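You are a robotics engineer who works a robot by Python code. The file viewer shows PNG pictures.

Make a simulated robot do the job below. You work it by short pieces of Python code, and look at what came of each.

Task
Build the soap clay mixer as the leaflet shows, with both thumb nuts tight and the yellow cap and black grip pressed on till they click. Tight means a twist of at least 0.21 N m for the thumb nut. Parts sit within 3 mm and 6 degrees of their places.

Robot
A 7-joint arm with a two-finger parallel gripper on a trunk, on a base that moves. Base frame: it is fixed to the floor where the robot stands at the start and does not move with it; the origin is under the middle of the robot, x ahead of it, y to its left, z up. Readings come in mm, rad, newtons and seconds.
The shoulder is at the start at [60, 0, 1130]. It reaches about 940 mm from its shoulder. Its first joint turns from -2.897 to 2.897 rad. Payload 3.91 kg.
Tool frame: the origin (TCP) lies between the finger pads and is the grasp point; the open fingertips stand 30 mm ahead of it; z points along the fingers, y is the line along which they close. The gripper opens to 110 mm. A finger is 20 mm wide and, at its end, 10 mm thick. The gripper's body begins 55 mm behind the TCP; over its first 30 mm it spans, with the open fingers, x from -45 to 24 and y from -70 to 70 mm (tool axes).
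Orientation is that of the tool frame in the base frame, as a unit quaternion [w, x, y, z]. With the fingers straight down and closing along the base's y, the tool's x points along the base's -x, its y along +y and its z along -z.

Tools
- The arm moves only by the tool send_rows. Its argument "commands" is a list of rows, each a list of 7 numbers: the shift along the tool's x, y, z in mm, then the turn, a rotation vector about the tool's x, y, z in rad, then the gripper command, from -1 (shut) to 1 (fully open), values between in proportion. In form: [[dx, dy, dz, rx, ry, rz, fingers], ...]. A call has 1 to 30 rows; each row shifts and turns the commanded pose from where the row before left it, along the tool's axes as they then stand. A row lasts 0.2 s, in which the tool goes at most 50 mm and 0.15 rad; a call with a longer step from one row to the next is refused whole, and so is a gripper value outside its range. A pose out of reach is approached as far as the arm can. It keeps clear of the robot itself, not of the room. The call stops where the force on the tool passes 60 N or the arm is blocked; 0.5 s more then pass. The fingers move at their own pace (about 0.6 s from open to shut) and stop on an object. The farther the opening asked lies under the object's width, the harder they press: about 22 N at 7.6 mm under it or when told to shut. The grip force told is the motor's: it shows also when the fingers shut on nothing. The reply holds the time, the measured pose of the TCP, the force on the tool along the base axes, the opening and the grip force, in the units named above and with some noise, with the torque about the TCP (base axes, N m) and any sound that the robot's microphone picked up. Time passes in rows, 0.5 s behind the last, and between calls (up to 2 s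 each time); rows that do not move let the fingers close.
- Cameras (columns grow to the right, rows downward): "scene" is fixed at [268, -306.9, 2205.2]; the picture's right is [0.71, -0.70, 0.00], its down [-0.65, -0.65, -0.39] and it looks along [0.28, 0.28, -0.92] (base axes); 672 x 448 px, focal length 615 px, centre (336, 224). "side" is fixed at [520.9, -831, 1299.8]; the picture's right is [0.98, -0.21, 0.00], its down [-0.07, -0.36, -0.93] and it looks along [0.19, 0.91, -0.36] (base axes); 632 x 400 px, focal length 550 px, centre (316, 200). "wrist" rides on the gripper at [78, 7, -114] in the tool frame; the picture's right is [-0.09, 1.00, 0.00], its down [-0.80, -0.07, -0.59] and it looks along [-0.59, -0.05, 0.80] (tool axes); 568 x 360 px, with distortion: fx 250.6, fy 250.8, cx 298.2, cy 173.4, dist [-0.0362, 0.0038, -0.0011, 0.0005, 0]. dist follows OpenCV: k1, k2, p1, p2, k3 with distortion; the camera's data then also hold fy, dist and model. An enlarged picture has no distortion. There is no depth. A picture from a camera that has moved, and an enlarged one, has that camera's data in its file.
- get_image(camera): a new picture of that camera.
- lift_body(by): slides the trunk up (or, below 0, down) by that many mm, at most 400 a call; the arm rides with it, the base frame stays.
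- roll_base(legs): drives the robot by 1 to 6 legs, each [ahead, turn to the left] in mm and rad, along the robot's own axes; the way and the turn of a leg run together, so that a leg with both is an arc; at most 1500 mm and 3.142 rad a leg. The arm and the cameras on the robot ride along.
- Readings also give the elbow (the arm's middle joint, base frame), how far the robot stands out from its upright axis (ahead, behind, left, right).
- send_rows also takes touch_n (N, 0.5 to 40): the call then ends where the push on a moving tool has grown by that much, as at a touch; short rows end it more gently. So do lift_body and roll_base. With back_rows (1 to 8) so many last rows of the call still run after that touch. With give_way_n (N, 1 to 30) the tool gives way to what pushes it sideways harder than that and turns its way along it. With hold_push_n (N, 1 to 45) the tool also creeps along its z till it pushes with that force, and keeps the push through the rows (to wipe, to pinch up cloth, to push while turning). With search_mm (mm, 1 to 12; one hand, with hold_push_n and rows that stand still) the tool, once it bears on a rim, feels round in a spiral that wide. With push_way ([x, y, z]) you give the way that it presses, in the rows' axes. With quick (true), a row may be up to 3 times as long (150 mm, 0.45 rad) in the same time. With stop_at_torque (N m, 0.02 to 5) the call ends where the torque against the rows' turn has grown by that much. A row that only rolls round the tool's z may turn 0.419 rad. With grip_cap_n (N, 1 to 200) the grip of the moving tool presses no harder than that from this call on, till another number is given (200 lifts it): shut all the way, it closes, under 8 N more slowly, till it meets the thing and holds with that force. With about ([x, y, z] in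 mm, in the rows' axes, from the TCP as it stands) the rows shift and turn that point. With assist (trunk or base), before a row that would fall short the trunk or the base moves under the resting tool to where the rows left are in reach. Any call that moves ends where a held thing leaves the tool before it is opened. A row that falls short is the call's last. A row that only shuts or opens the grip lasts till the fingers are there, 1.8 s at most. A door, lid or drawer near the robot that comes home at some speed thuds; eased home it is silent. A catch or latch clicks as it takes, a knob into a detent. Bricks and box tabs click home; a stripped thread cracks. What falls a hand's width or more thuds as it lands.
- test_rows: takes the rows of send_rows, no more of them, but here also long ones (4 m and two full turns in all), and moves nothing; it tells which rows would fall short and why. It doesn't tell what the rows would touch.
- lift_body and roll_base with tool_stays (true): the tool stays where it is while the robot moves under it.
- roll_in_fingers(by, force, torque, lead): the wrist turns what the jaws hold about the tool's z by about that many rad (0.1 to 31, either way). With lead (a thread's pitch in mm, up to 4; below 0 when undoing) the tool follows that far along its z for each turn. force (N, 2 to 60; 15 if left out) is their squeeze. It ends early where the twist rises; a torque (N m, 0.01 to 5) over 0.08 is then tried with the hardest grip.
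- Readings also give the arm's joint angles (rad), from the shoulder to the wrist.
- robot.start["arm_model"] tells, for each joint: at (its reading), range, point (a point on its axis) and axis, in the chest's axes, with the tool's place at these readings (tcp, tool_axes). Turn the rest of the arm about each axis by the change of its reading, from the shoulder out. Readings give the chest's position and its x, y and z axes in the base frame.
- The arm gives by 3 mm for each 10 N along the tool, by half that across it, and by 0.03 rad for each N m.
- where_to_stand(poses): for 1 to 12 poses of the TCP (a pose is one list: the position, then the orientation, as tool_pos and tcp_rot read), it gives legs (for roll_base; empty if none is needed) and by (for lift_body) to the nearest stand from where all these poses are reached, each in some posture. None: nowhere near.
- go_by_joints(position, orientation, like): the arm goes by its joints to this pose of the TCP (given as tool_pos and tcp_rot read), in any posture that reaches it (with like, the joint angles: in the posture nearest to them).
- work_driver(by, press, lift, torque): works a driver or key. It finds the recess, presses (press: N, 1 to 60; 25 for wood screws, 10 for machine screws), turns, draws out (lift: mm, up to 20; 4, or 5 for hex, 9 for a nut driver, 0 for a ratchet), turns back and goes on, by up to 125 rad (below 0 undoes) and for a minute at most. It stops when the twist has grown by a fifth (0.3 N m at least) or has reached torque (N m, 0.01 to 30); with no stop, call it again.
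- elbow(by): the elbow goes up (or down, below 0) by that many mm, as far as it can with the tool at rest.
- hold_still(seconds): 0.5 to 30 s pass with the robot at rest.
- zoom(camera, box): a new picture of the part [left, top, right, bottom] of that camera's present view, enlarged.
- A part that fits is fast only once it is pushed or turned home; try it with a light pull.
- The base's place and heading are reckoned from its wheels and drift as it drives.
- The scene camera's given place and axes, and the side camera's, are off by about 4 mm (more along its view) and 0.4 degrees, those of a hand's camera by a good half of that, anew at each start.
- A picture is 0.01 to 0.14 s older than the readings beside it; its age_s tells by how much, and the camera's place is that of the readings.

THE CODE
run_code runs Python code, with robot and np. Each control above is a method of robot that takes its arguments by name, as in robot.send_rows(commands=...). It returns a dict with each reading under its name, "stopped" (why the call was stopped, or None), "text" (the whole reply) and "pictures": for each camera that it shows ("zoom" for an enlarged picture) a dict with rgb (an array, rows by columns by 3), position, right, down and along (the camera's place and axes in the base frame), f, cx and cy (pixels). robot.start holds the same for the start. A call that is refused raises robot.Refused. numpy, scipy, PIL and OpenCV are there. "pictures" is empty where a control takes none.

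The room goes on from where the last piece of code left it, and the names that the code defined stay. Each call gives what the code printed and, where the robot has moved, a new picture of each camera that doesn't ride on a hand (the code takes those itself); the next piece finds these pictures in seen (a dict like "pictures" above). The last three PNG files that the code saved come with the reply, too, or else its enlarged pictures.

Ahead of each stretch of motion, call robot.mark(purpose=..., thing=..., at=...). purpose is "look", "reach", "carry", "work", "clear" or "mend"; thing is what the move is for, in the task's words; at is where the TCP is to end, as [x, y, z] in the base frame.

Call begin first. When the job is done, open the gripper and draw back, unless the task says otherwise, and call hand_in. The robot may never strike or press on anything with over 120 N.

Request:
begin()

```text
The code runs in /workdir/runs/start0.
t: 0.0
tool_pos: [362.2, -201.2, 1077.2]
tcp_rot: [0.0, 0.0, 1.0, 0.0]
ft_force: [0.6, 0.1, 0.0]
moment: [0.01, 0.0, 0.01]
grip_width: 110.0
grip_force: 0.2
joint angles: [0.557, 0.131, -0.031, 2.218, 0.005, 0.792, -0.592]
elbow: [134.0, -49.3, 1499.8]
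trunk travel left (down, up): [-575.0, 35.0]
robot x, y, heading: [2.3, 1.6, 0.001]
stands out: [422.0, 250.0, 258.0, 271.0]
chest position: [-0.2, 0.6, 1129.9]
chest axes: [[1.0, 0.0, 0.0], [0.0, 1.0, 0.0], [0.0, 0.0, 1.0]]
at 0 s; pictures: scene, side
```

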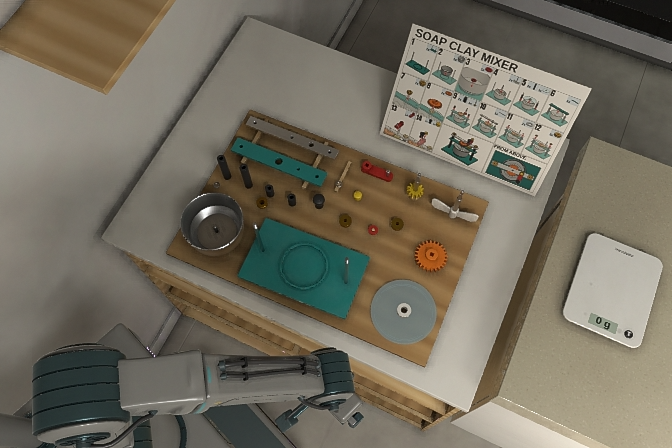

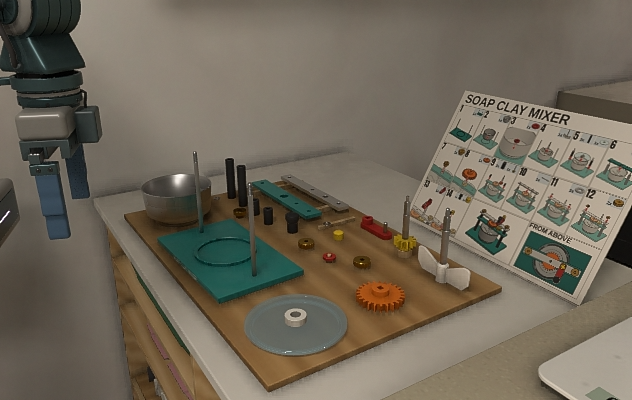

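```python
from PIL import Image
print(robot.start.keys())
print(robot.start['arm_model'])
def save(p,name): Image.fromarray(p['rgb']).save(name)
r=robot.zoom(camera='scene',box=[375,15,600,200]); p=r['pictures']['zoom']; print({k:(v if k!='rgb' else v.shape) for k,v in p.items()}); save(p,'a.png')
r=robot.zoom(camera='side',box=[400,80,632,310]); save(r['pictures']['zoom'],'b.png')
r=robot.get_image(camera='wrist'); p=r['pictures']['wrist']; save(p,'c.png');print({k:(v if k!='rgb' else v.shape) for k,v in p.items()})
```

```text
dict_keys(['stopped', 'text', 't', 'tool_pos', 'tcp_rot', 'ft_force', 'moment', 'grip_width', 'grip_force', 'joint angles', 'elbow', 'trunk travel left (down, up)', 'robot x, y, heading', 'stands out', 'chest position', 'chest axes', 'pictures', 'arm_model'])
{'at': [0.55746, 0.1309, -0.03072, 2.21901, 0.00559, 0.79186, -0.59184], 'range': [[-2.86234, 2.86234], [-1.46608, 2.05949], [-2.56563, 2.56563], [0.03491, 2.56563], [-2.86234, 2.86234], [-2.00713, 2.00713], [-3.00197, 3.00197]], 'point': [[60.0, 0.0, -159.9], [60.0, 0.0, 0.1], [72.6, -7.9, 113.1], [133.2, -47.1, 371.9], [221.5, -106.2, 320.1], [362.1, -200.7, 152.9], [362.1, -200.7, 82.9]], 'axis': [[0.0, 0.0, -1.0], [0.5291, 0.8486, 0.0], [0.1108, -0.0691, 0.9914], [0.5547, 0.8321, -0.004], [0.5905, -0.397, -0.7026], [0.558, 0.8299, 0.0], [-0.0001, 0.0, -1.0]], 'slides': [False, False, False, False, False, False, False], 'tcp': [362.1, -200.7, -52.1], 'tool_axes': [[-1.0, 0.0, 0.0001], [0.0, 1.0, 0.0], [-0.0001, 0.0, -1.0]]}
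{'position': array([ 268. , -306.9, 2205.2]), 'right': array([ 0.7106, -0.7036,  0.    ]), 'down': array([-0.647 , -0.6534, -0.393 ]), 'along': array([ 0.2765,  0.2792, -0.9196]), 'f': 1490.4, 'cx': -30.9, 'cy': 506.1, 'age_s': 0.091, 'rgb': (448, 672, 3)}
{'position': array([ 284.5, -194.6, 1192.8]), 'right': array([ 0.0885,  0.9961, -0.0012]), 'down': array([ 0.8018, -0.0706,  0.5933]), 'along': array([ 0.5909, -0.0534, -0.805 ]), 'f': 250.6, 'cx': 298.2, 'cy': 173.4, 'fy': 250.8, 'dist': array([-0.0362,  0.0038, -0.0011,  0.0005,  0.    ]), 'model': 'radial', 'age_s': 0.024, 'rgb': (360, 568, 3)}
at 0 s; pictures: a.png, b.png, c.png
```

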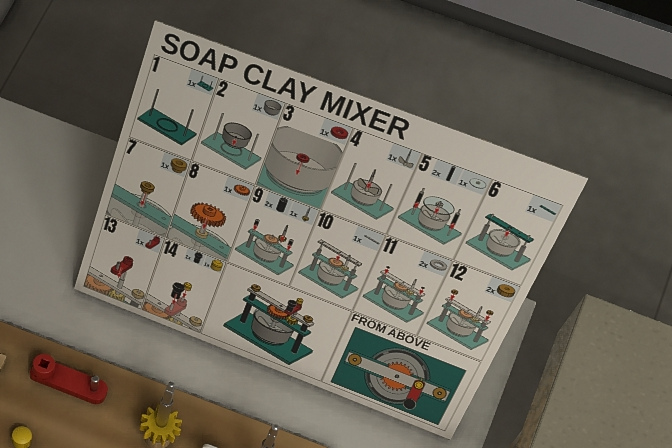

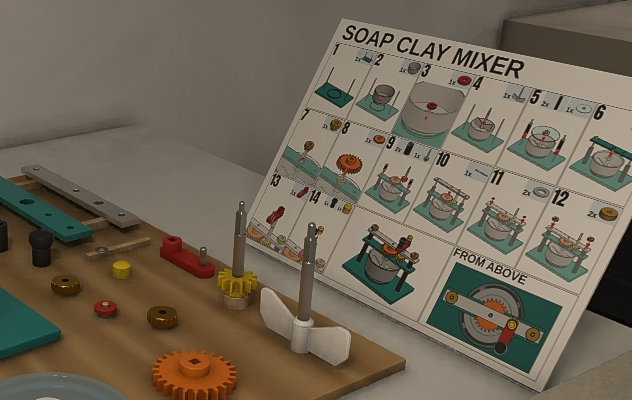

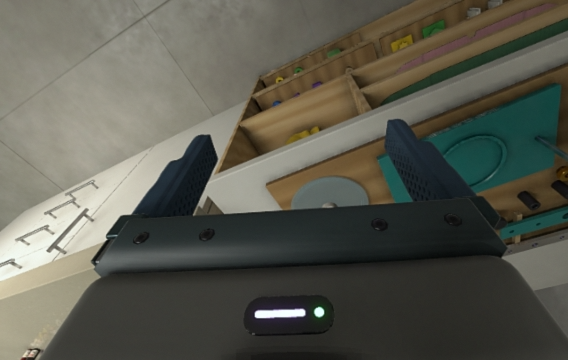

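```python
def Z(cam,box,name,up=1):
    r=robot.zoom(camera=cam,box=box); p=r['pictures']['zoom']
    im=Image.fromarray(p['rgb'])
    if up!=1: im=im.resize((int(im.width*up),int(im.height*up)),Image.LANCZOS)
    im.save(name); return p
Z('scene',[395,35,507,110],'a.png',2)
Z('scene',[480,55,592,130],'b.png',2)
Z('scene',[380,70,492,145],'c.png',2)
```

```text
at 0 s; pictures: a.png, b.png, c.png
```

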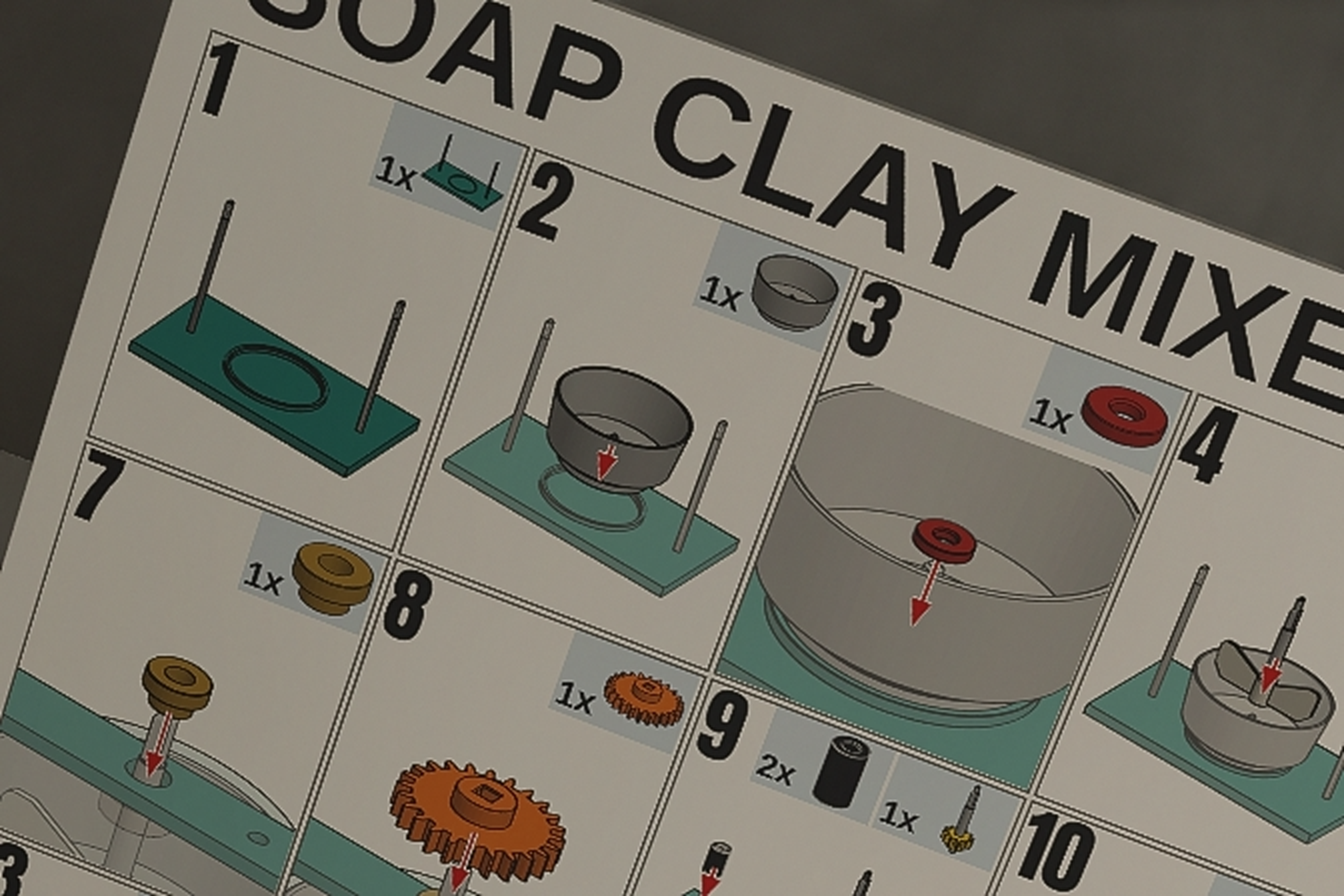

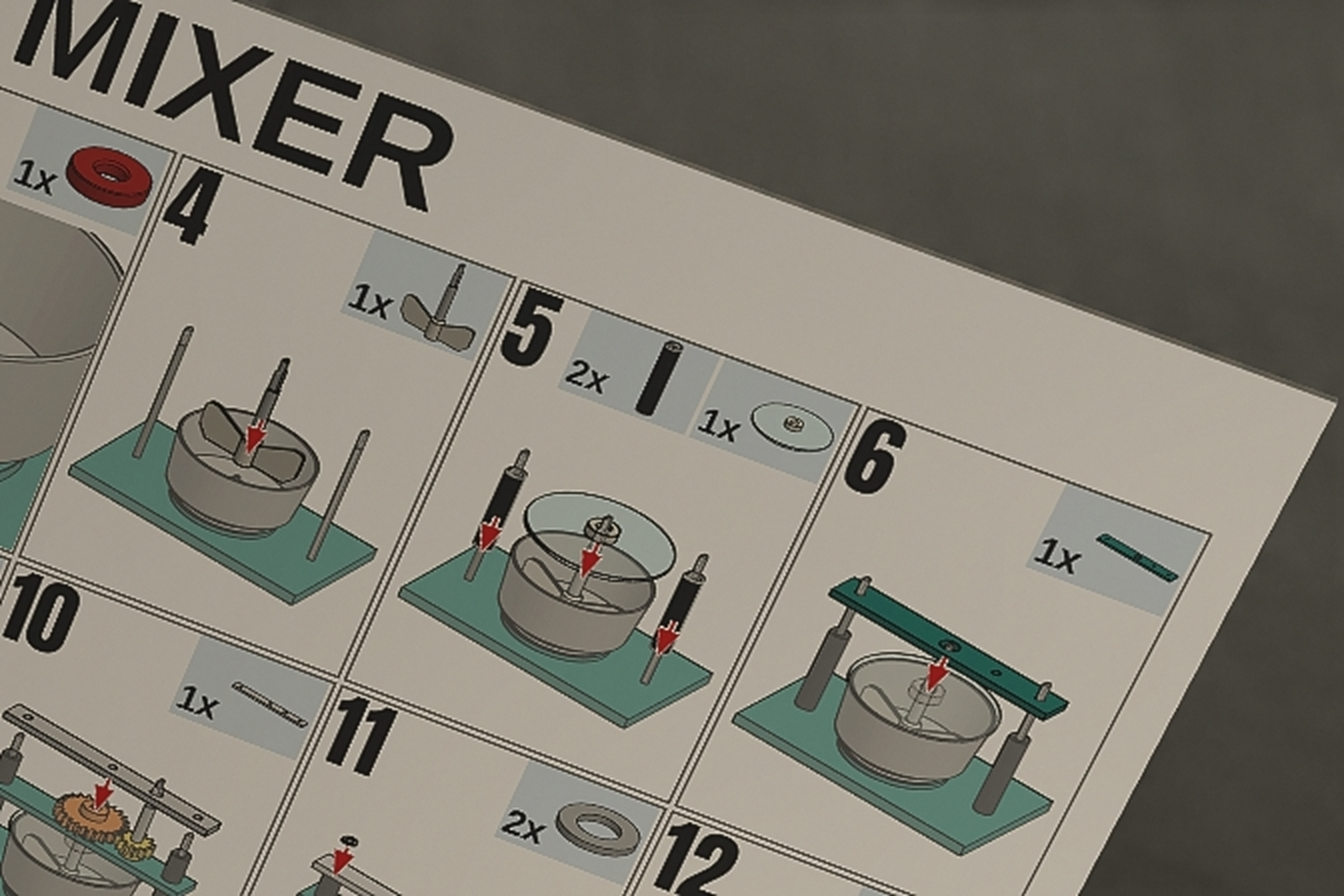

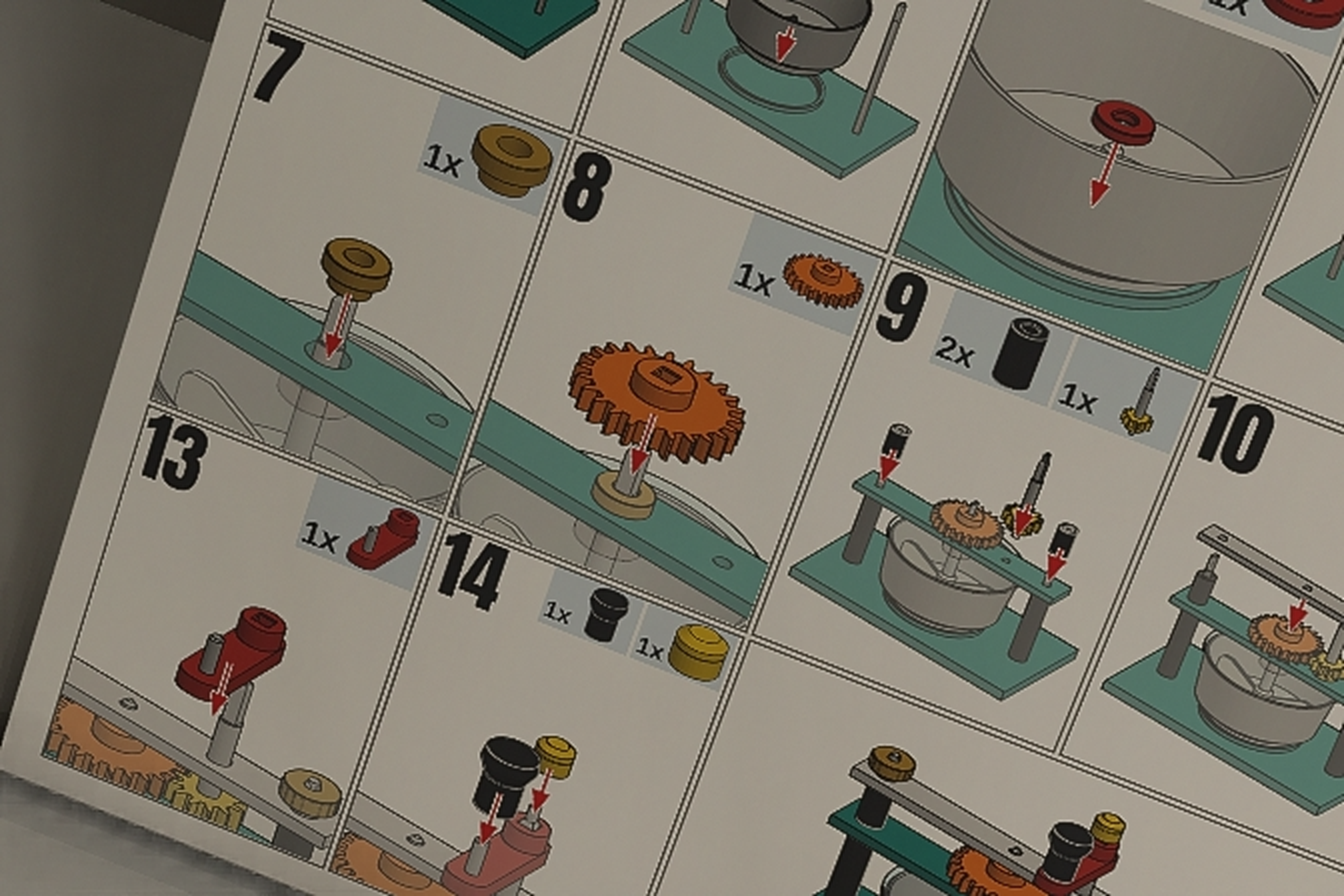

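```python
Z('scene',[465,95,577,170],'a.png',2)
Z('scene',[432,118,544,193],'b.png',2)
Z('side',[455,180,560,247],'c.png',2)
```

```text
at 0 s; pictures: a.png, b.png, c.png
```

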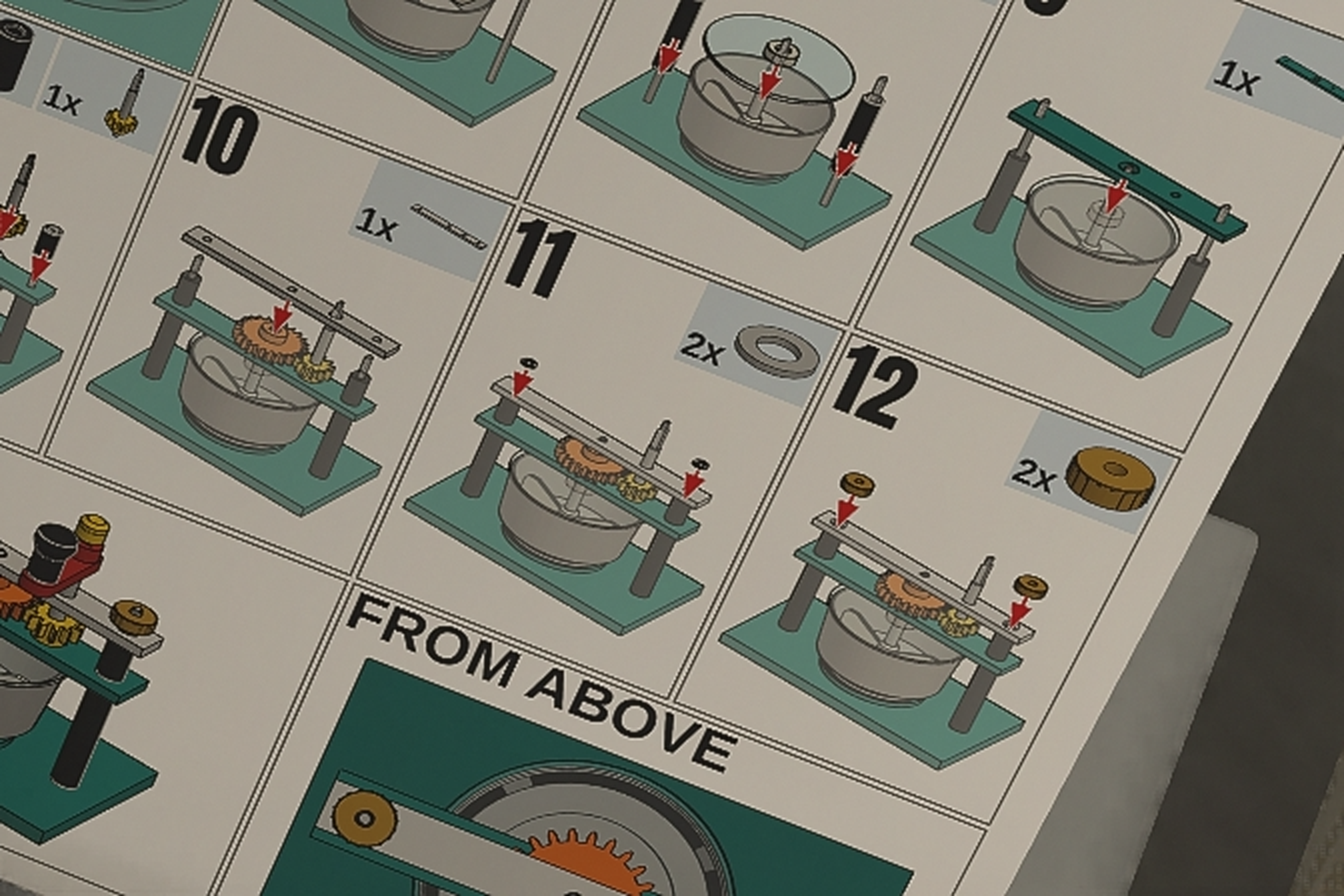

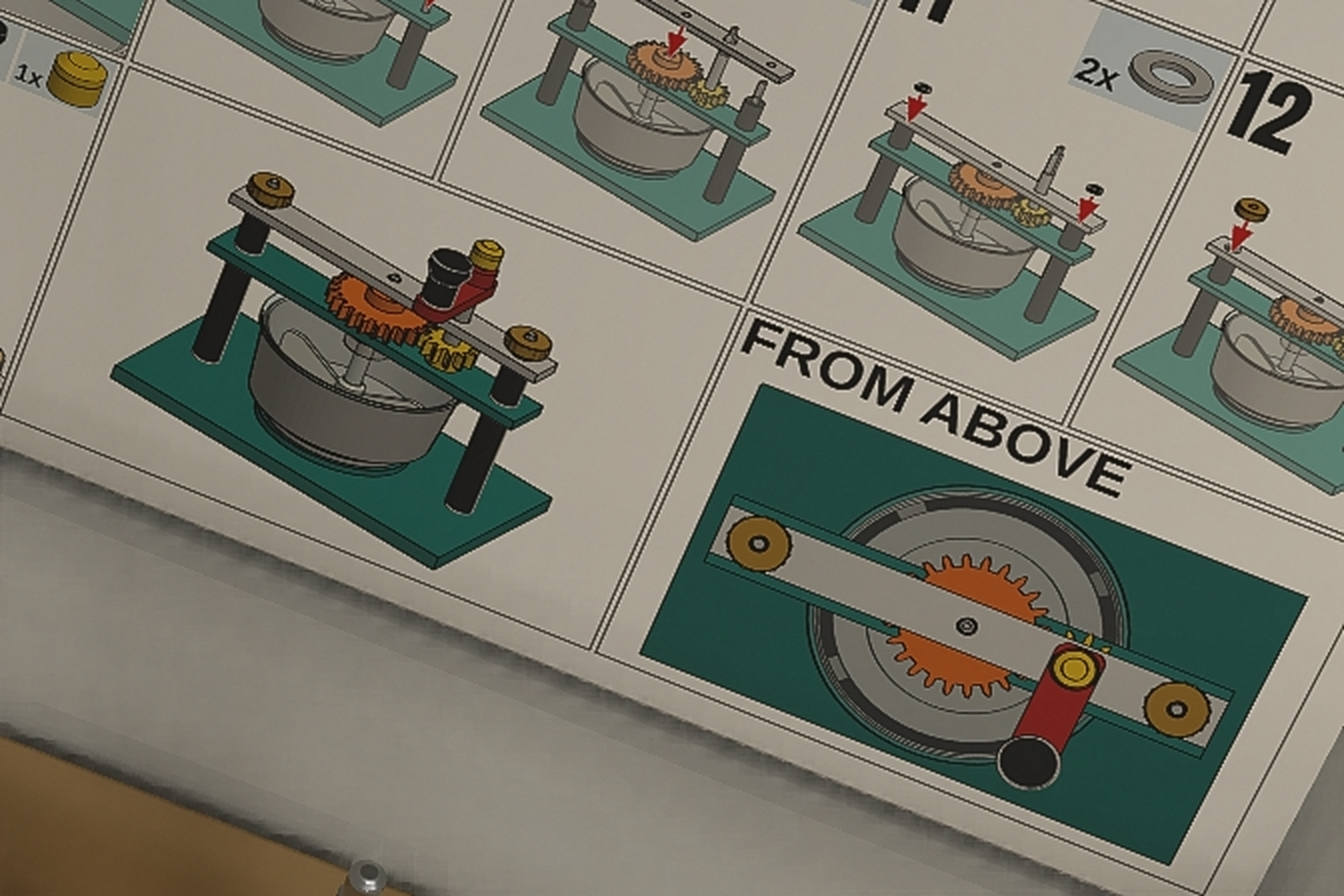

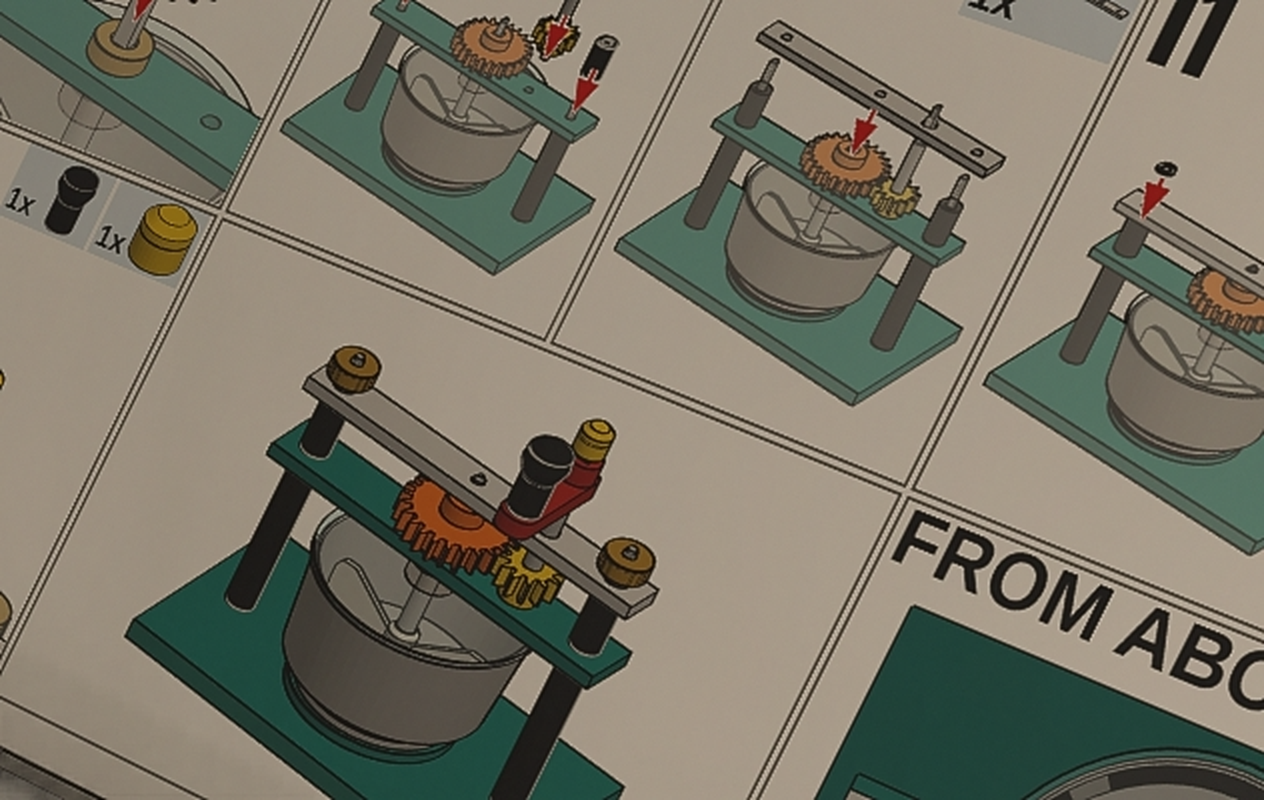

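```python
S1=Z('scene',[170,140,320,240],'a.png',2)
S2=Z('scene',[225,105,375,205],'b.png',2)
S3=Z('scene',[335,150,485,250],'c.png',2)
```

```text
at 0 s; pictures: a.png, b.png, c.png
```

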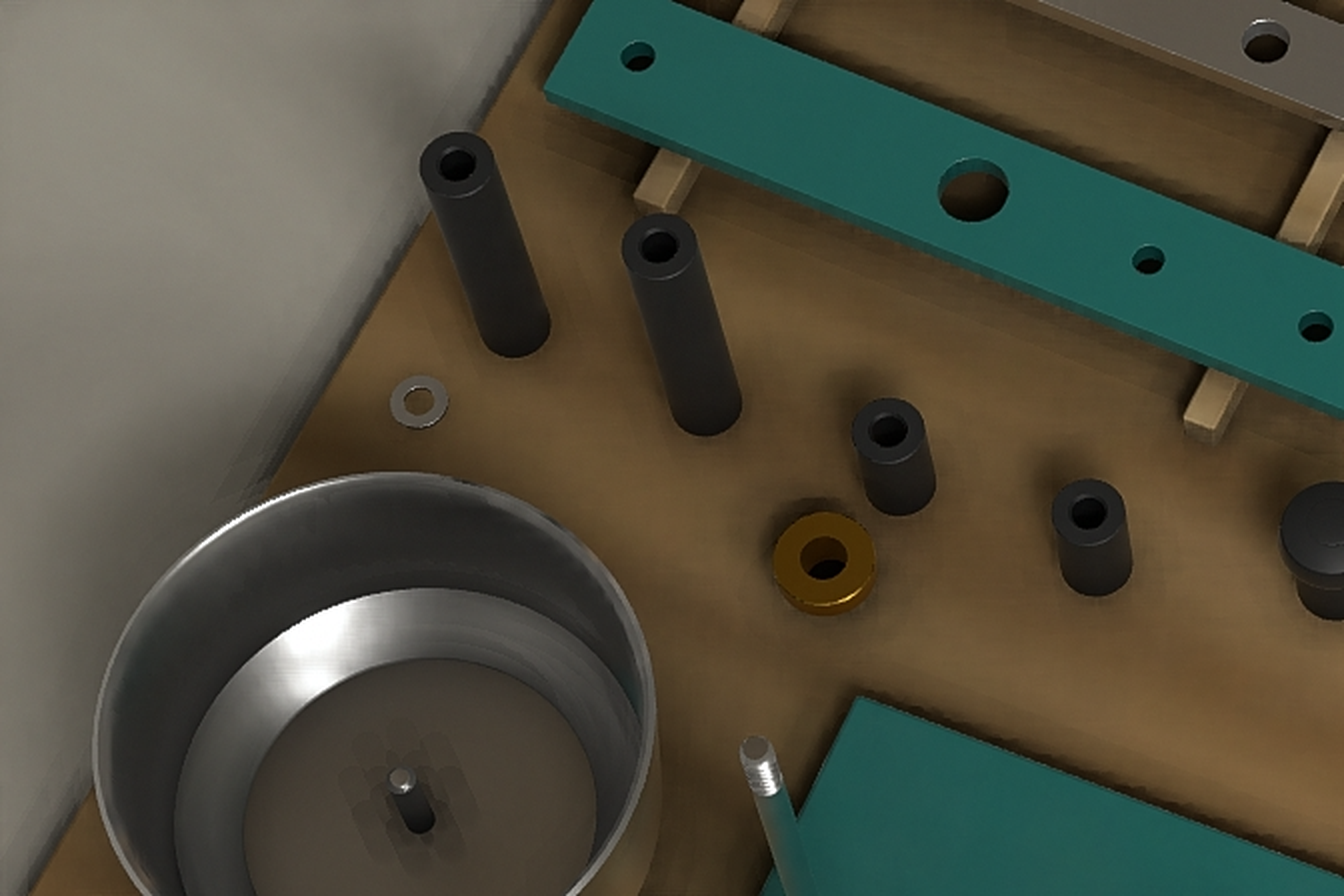

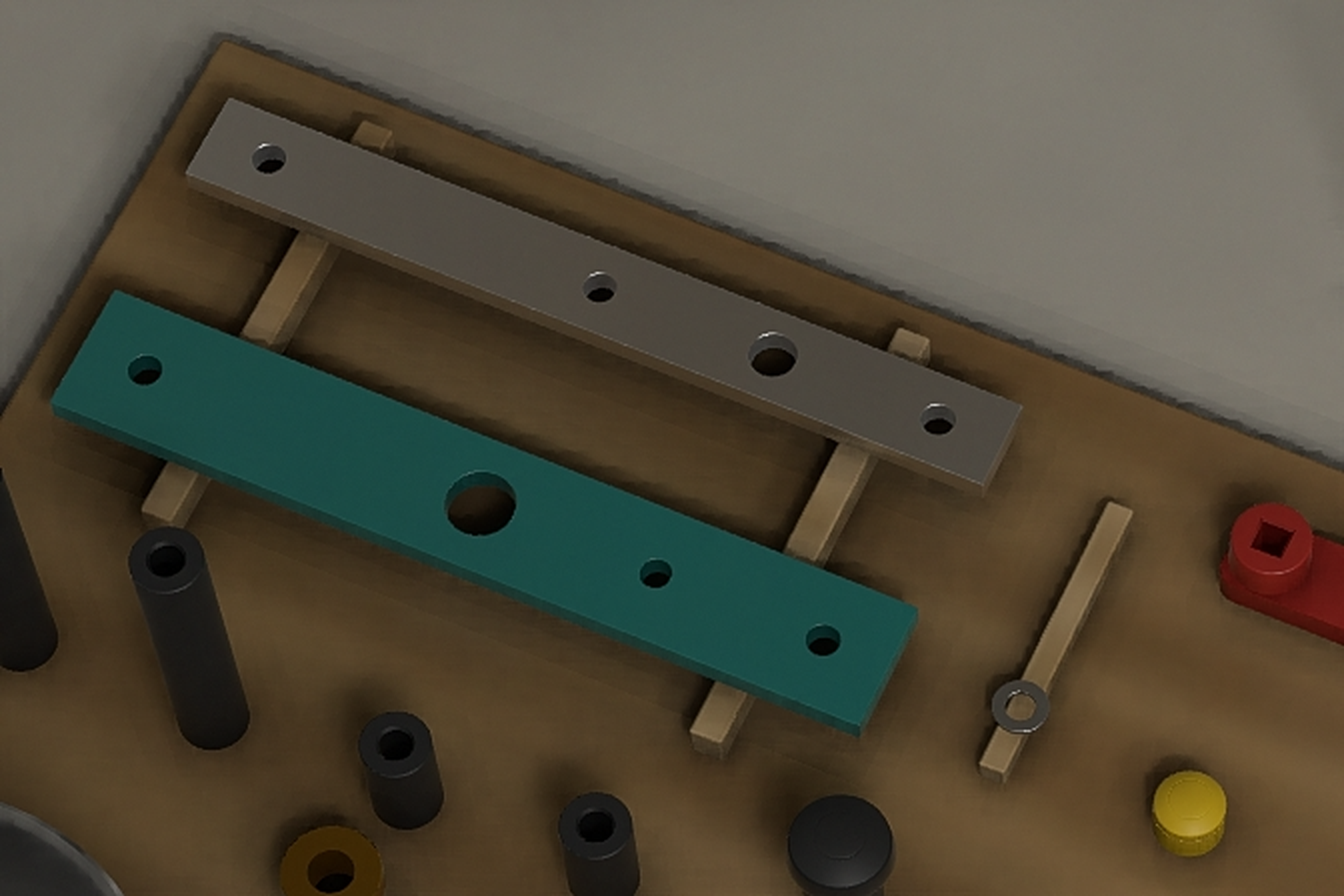

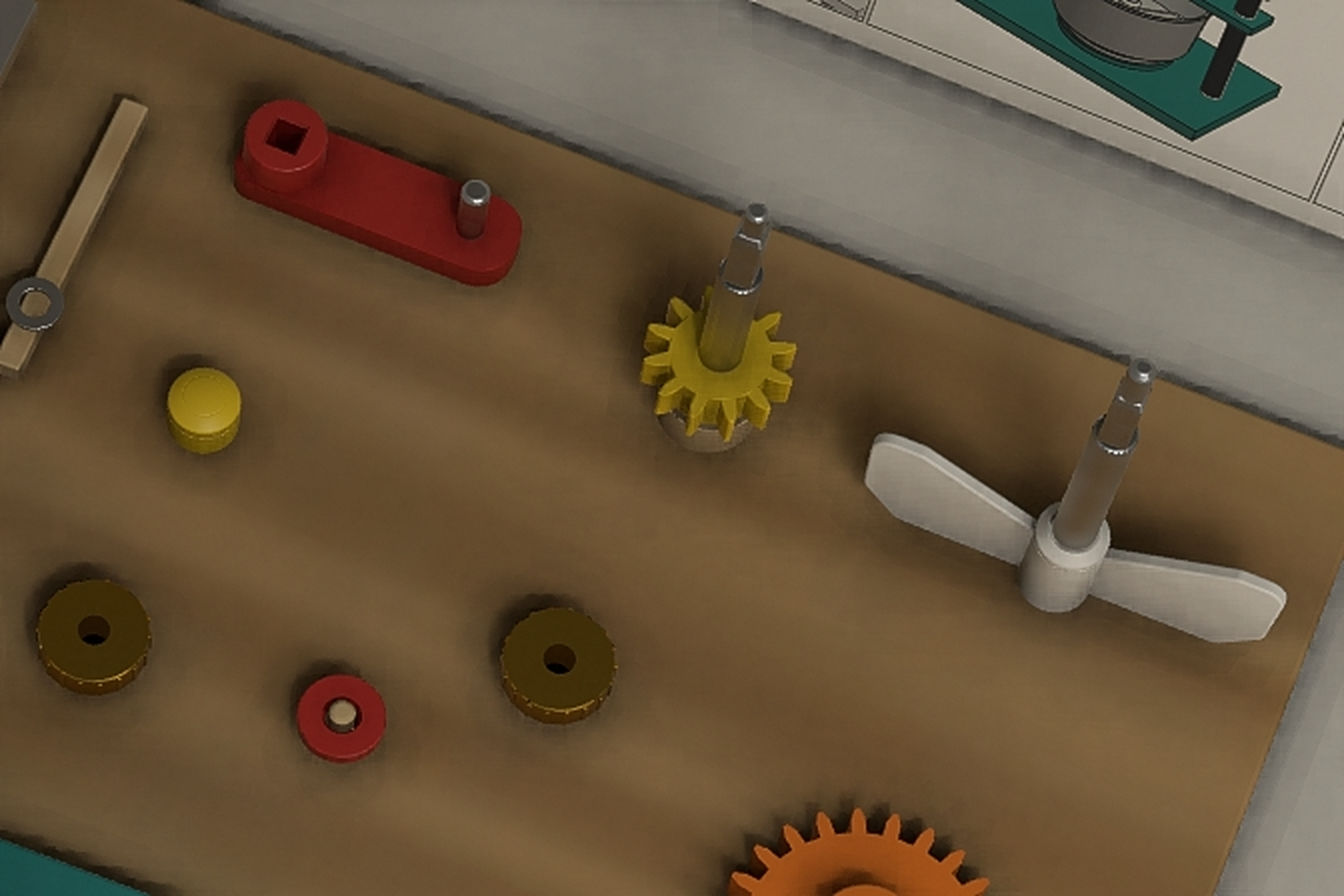

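```python
D1=Z('side',[130,140,290,241],'a.png',2)
D2=Z('side',[240,165,400,266],'b.png',2)
D3=Z('side',[335,190,495,291],'c.png',2)
```

```text
at 0 s; pictures: a.png, b.png, c.png
```

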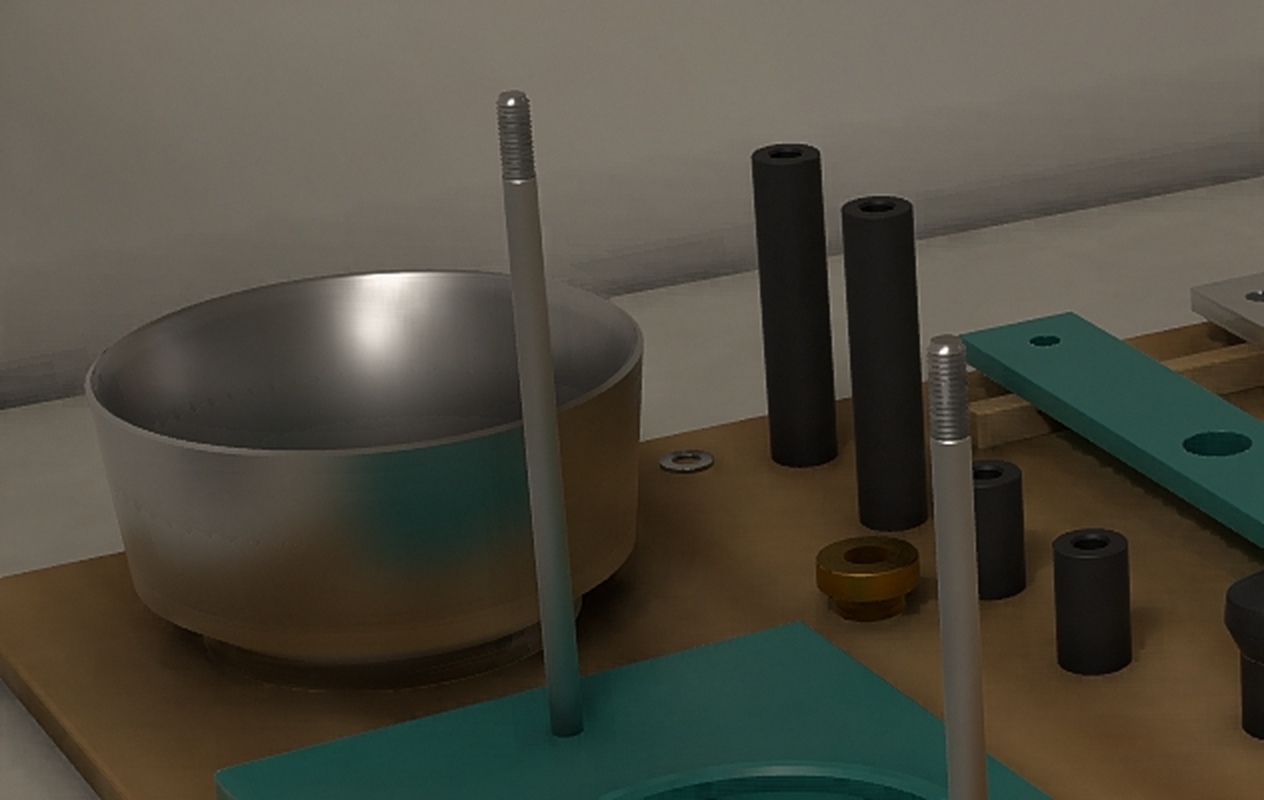

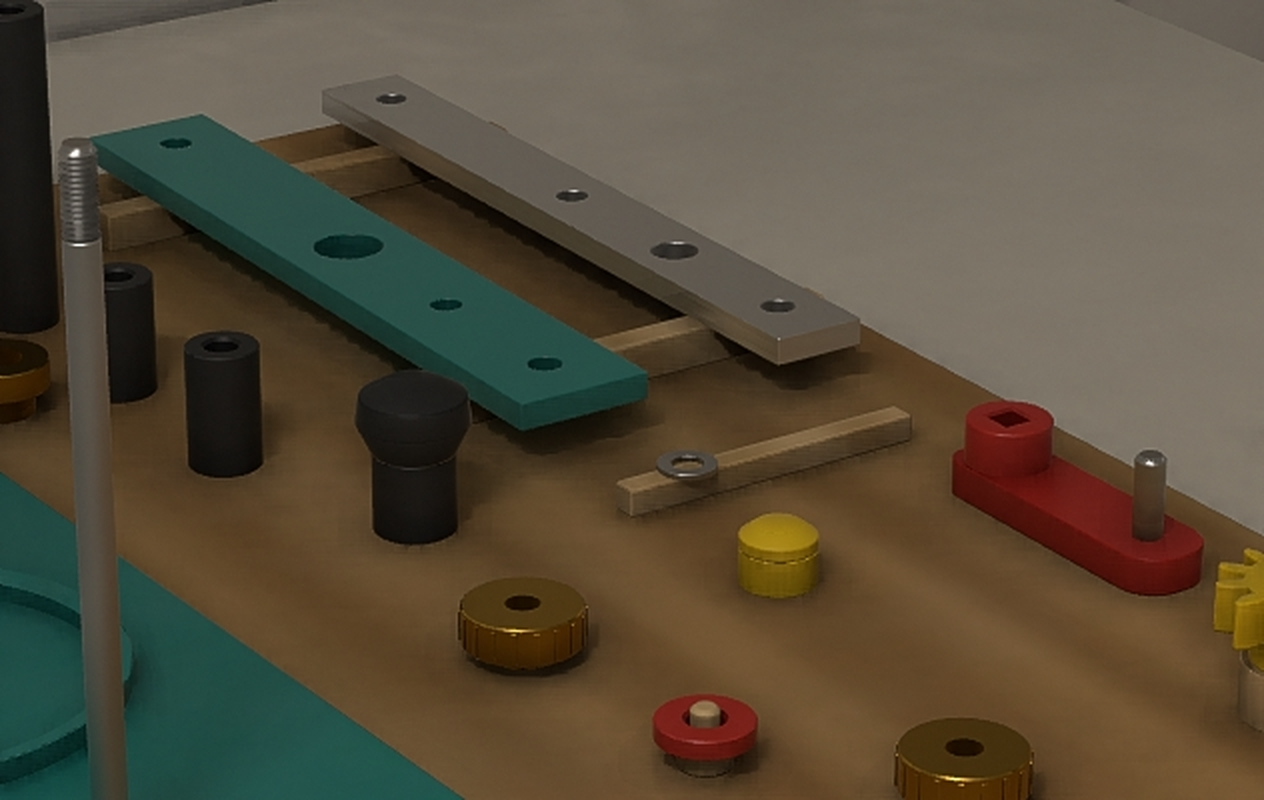

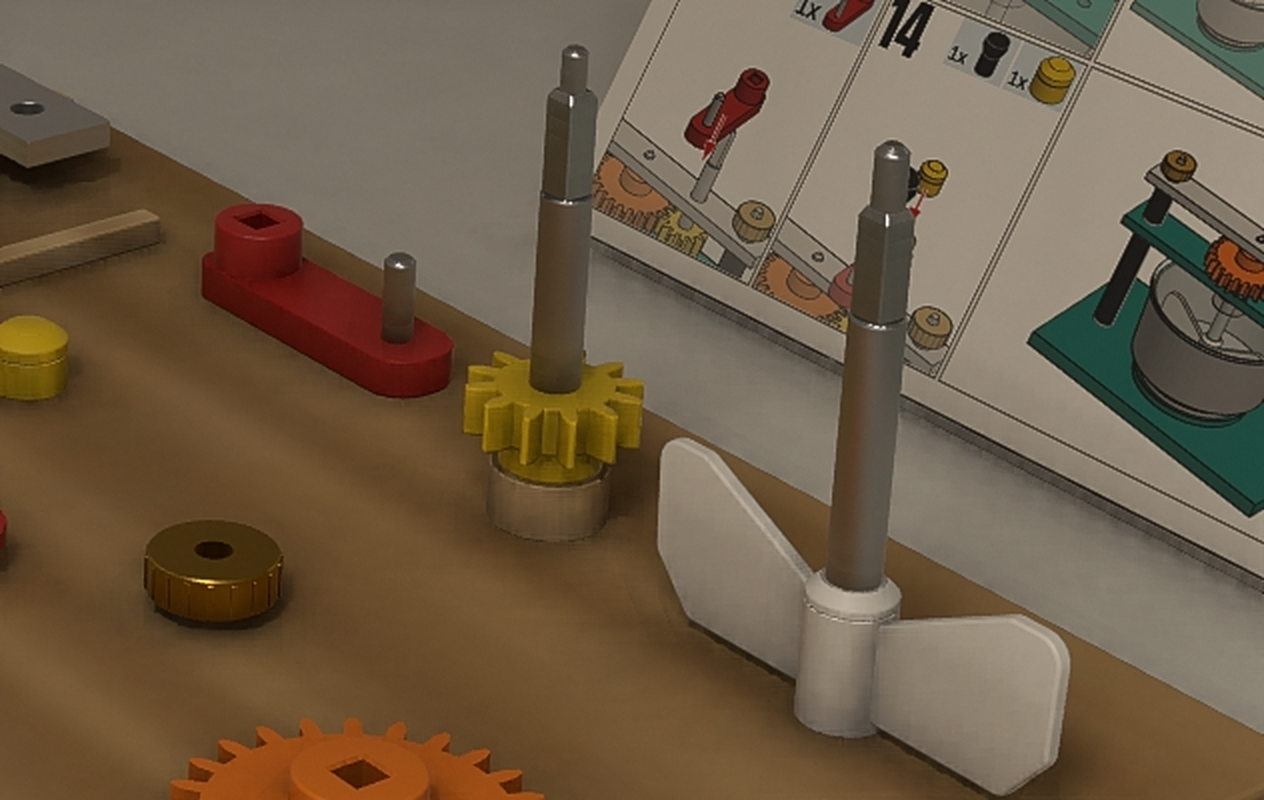

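```python
S4=Z('scene',[225,210,390,320],'a.png',2)
S5=Z('scene',[340,232,505,342],'b.png',2)
D4=Z('side',[235,255,415,369],'c.png',2)
```

```text
at 0 s; pictures: a.png, b.png, c.png
```

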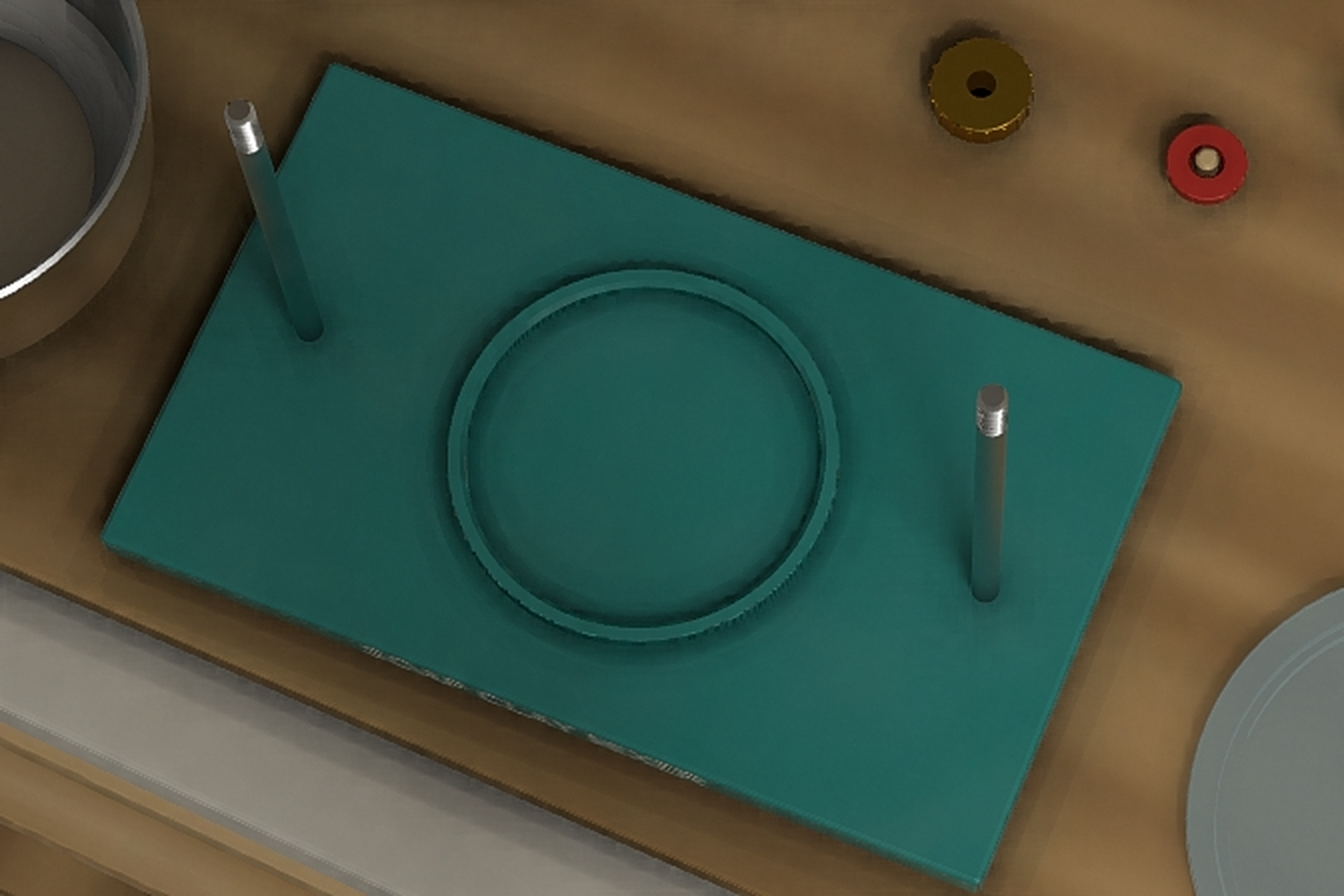

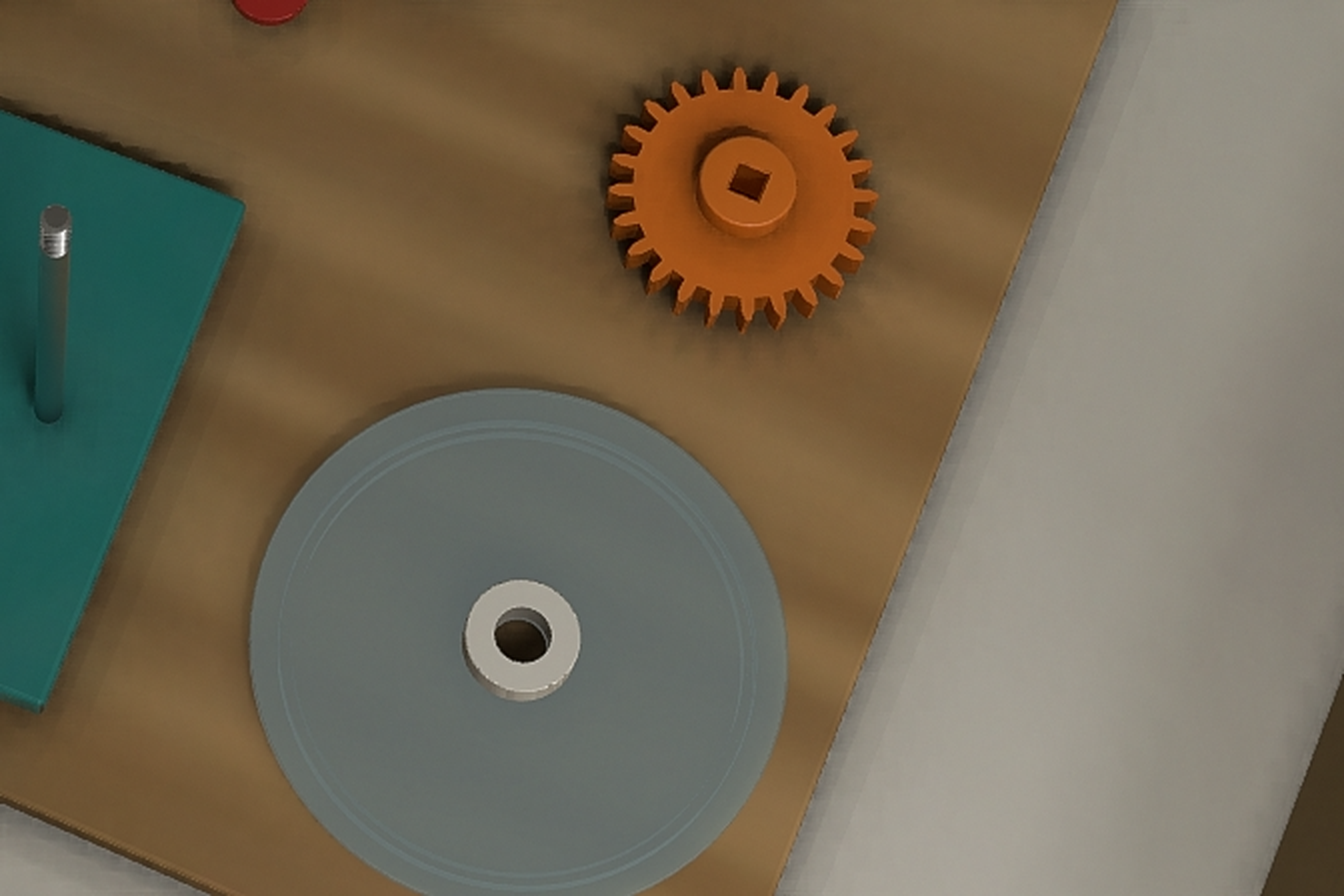

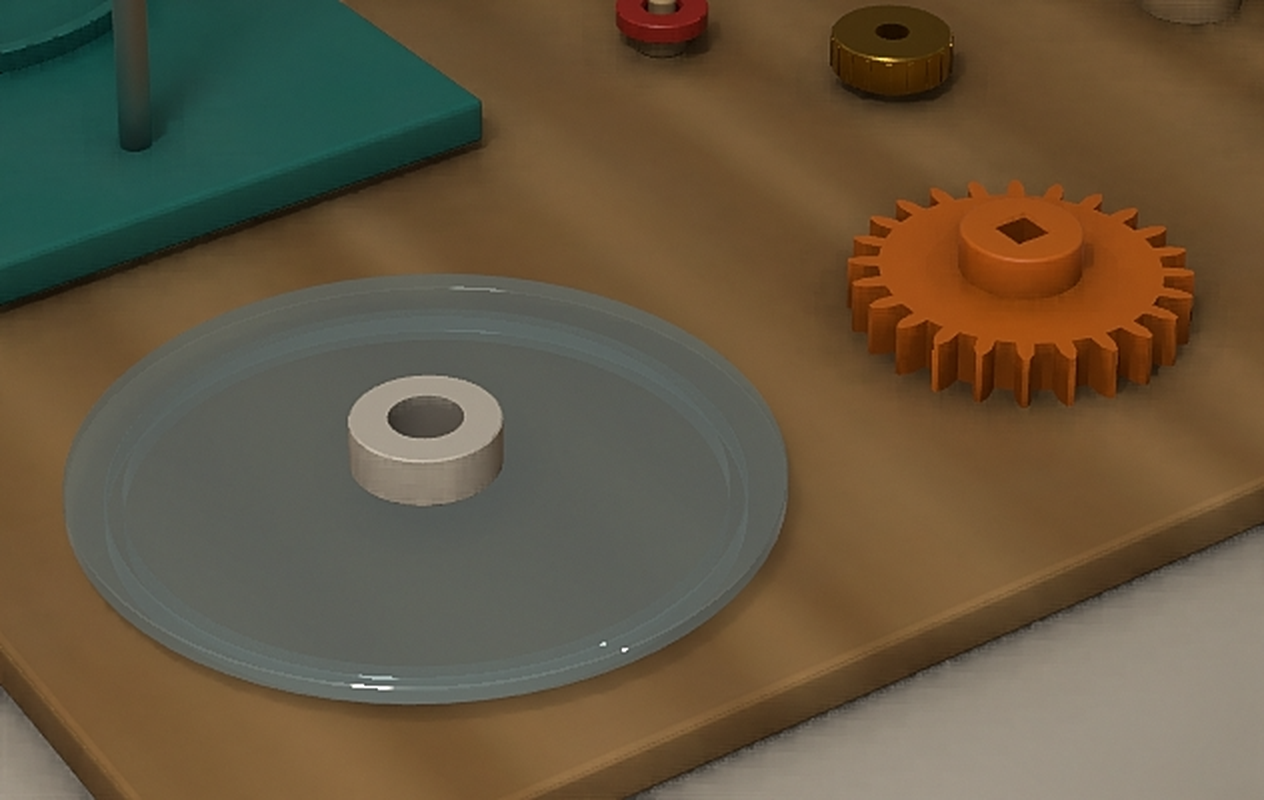

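```python
D5=Z('side',[130,180,320,300],'a.png',2)
S6=Z('scene',[160,185,272,260],'b.png',2)
```

```text
at 0 s; pictures: a.png, b.png
```

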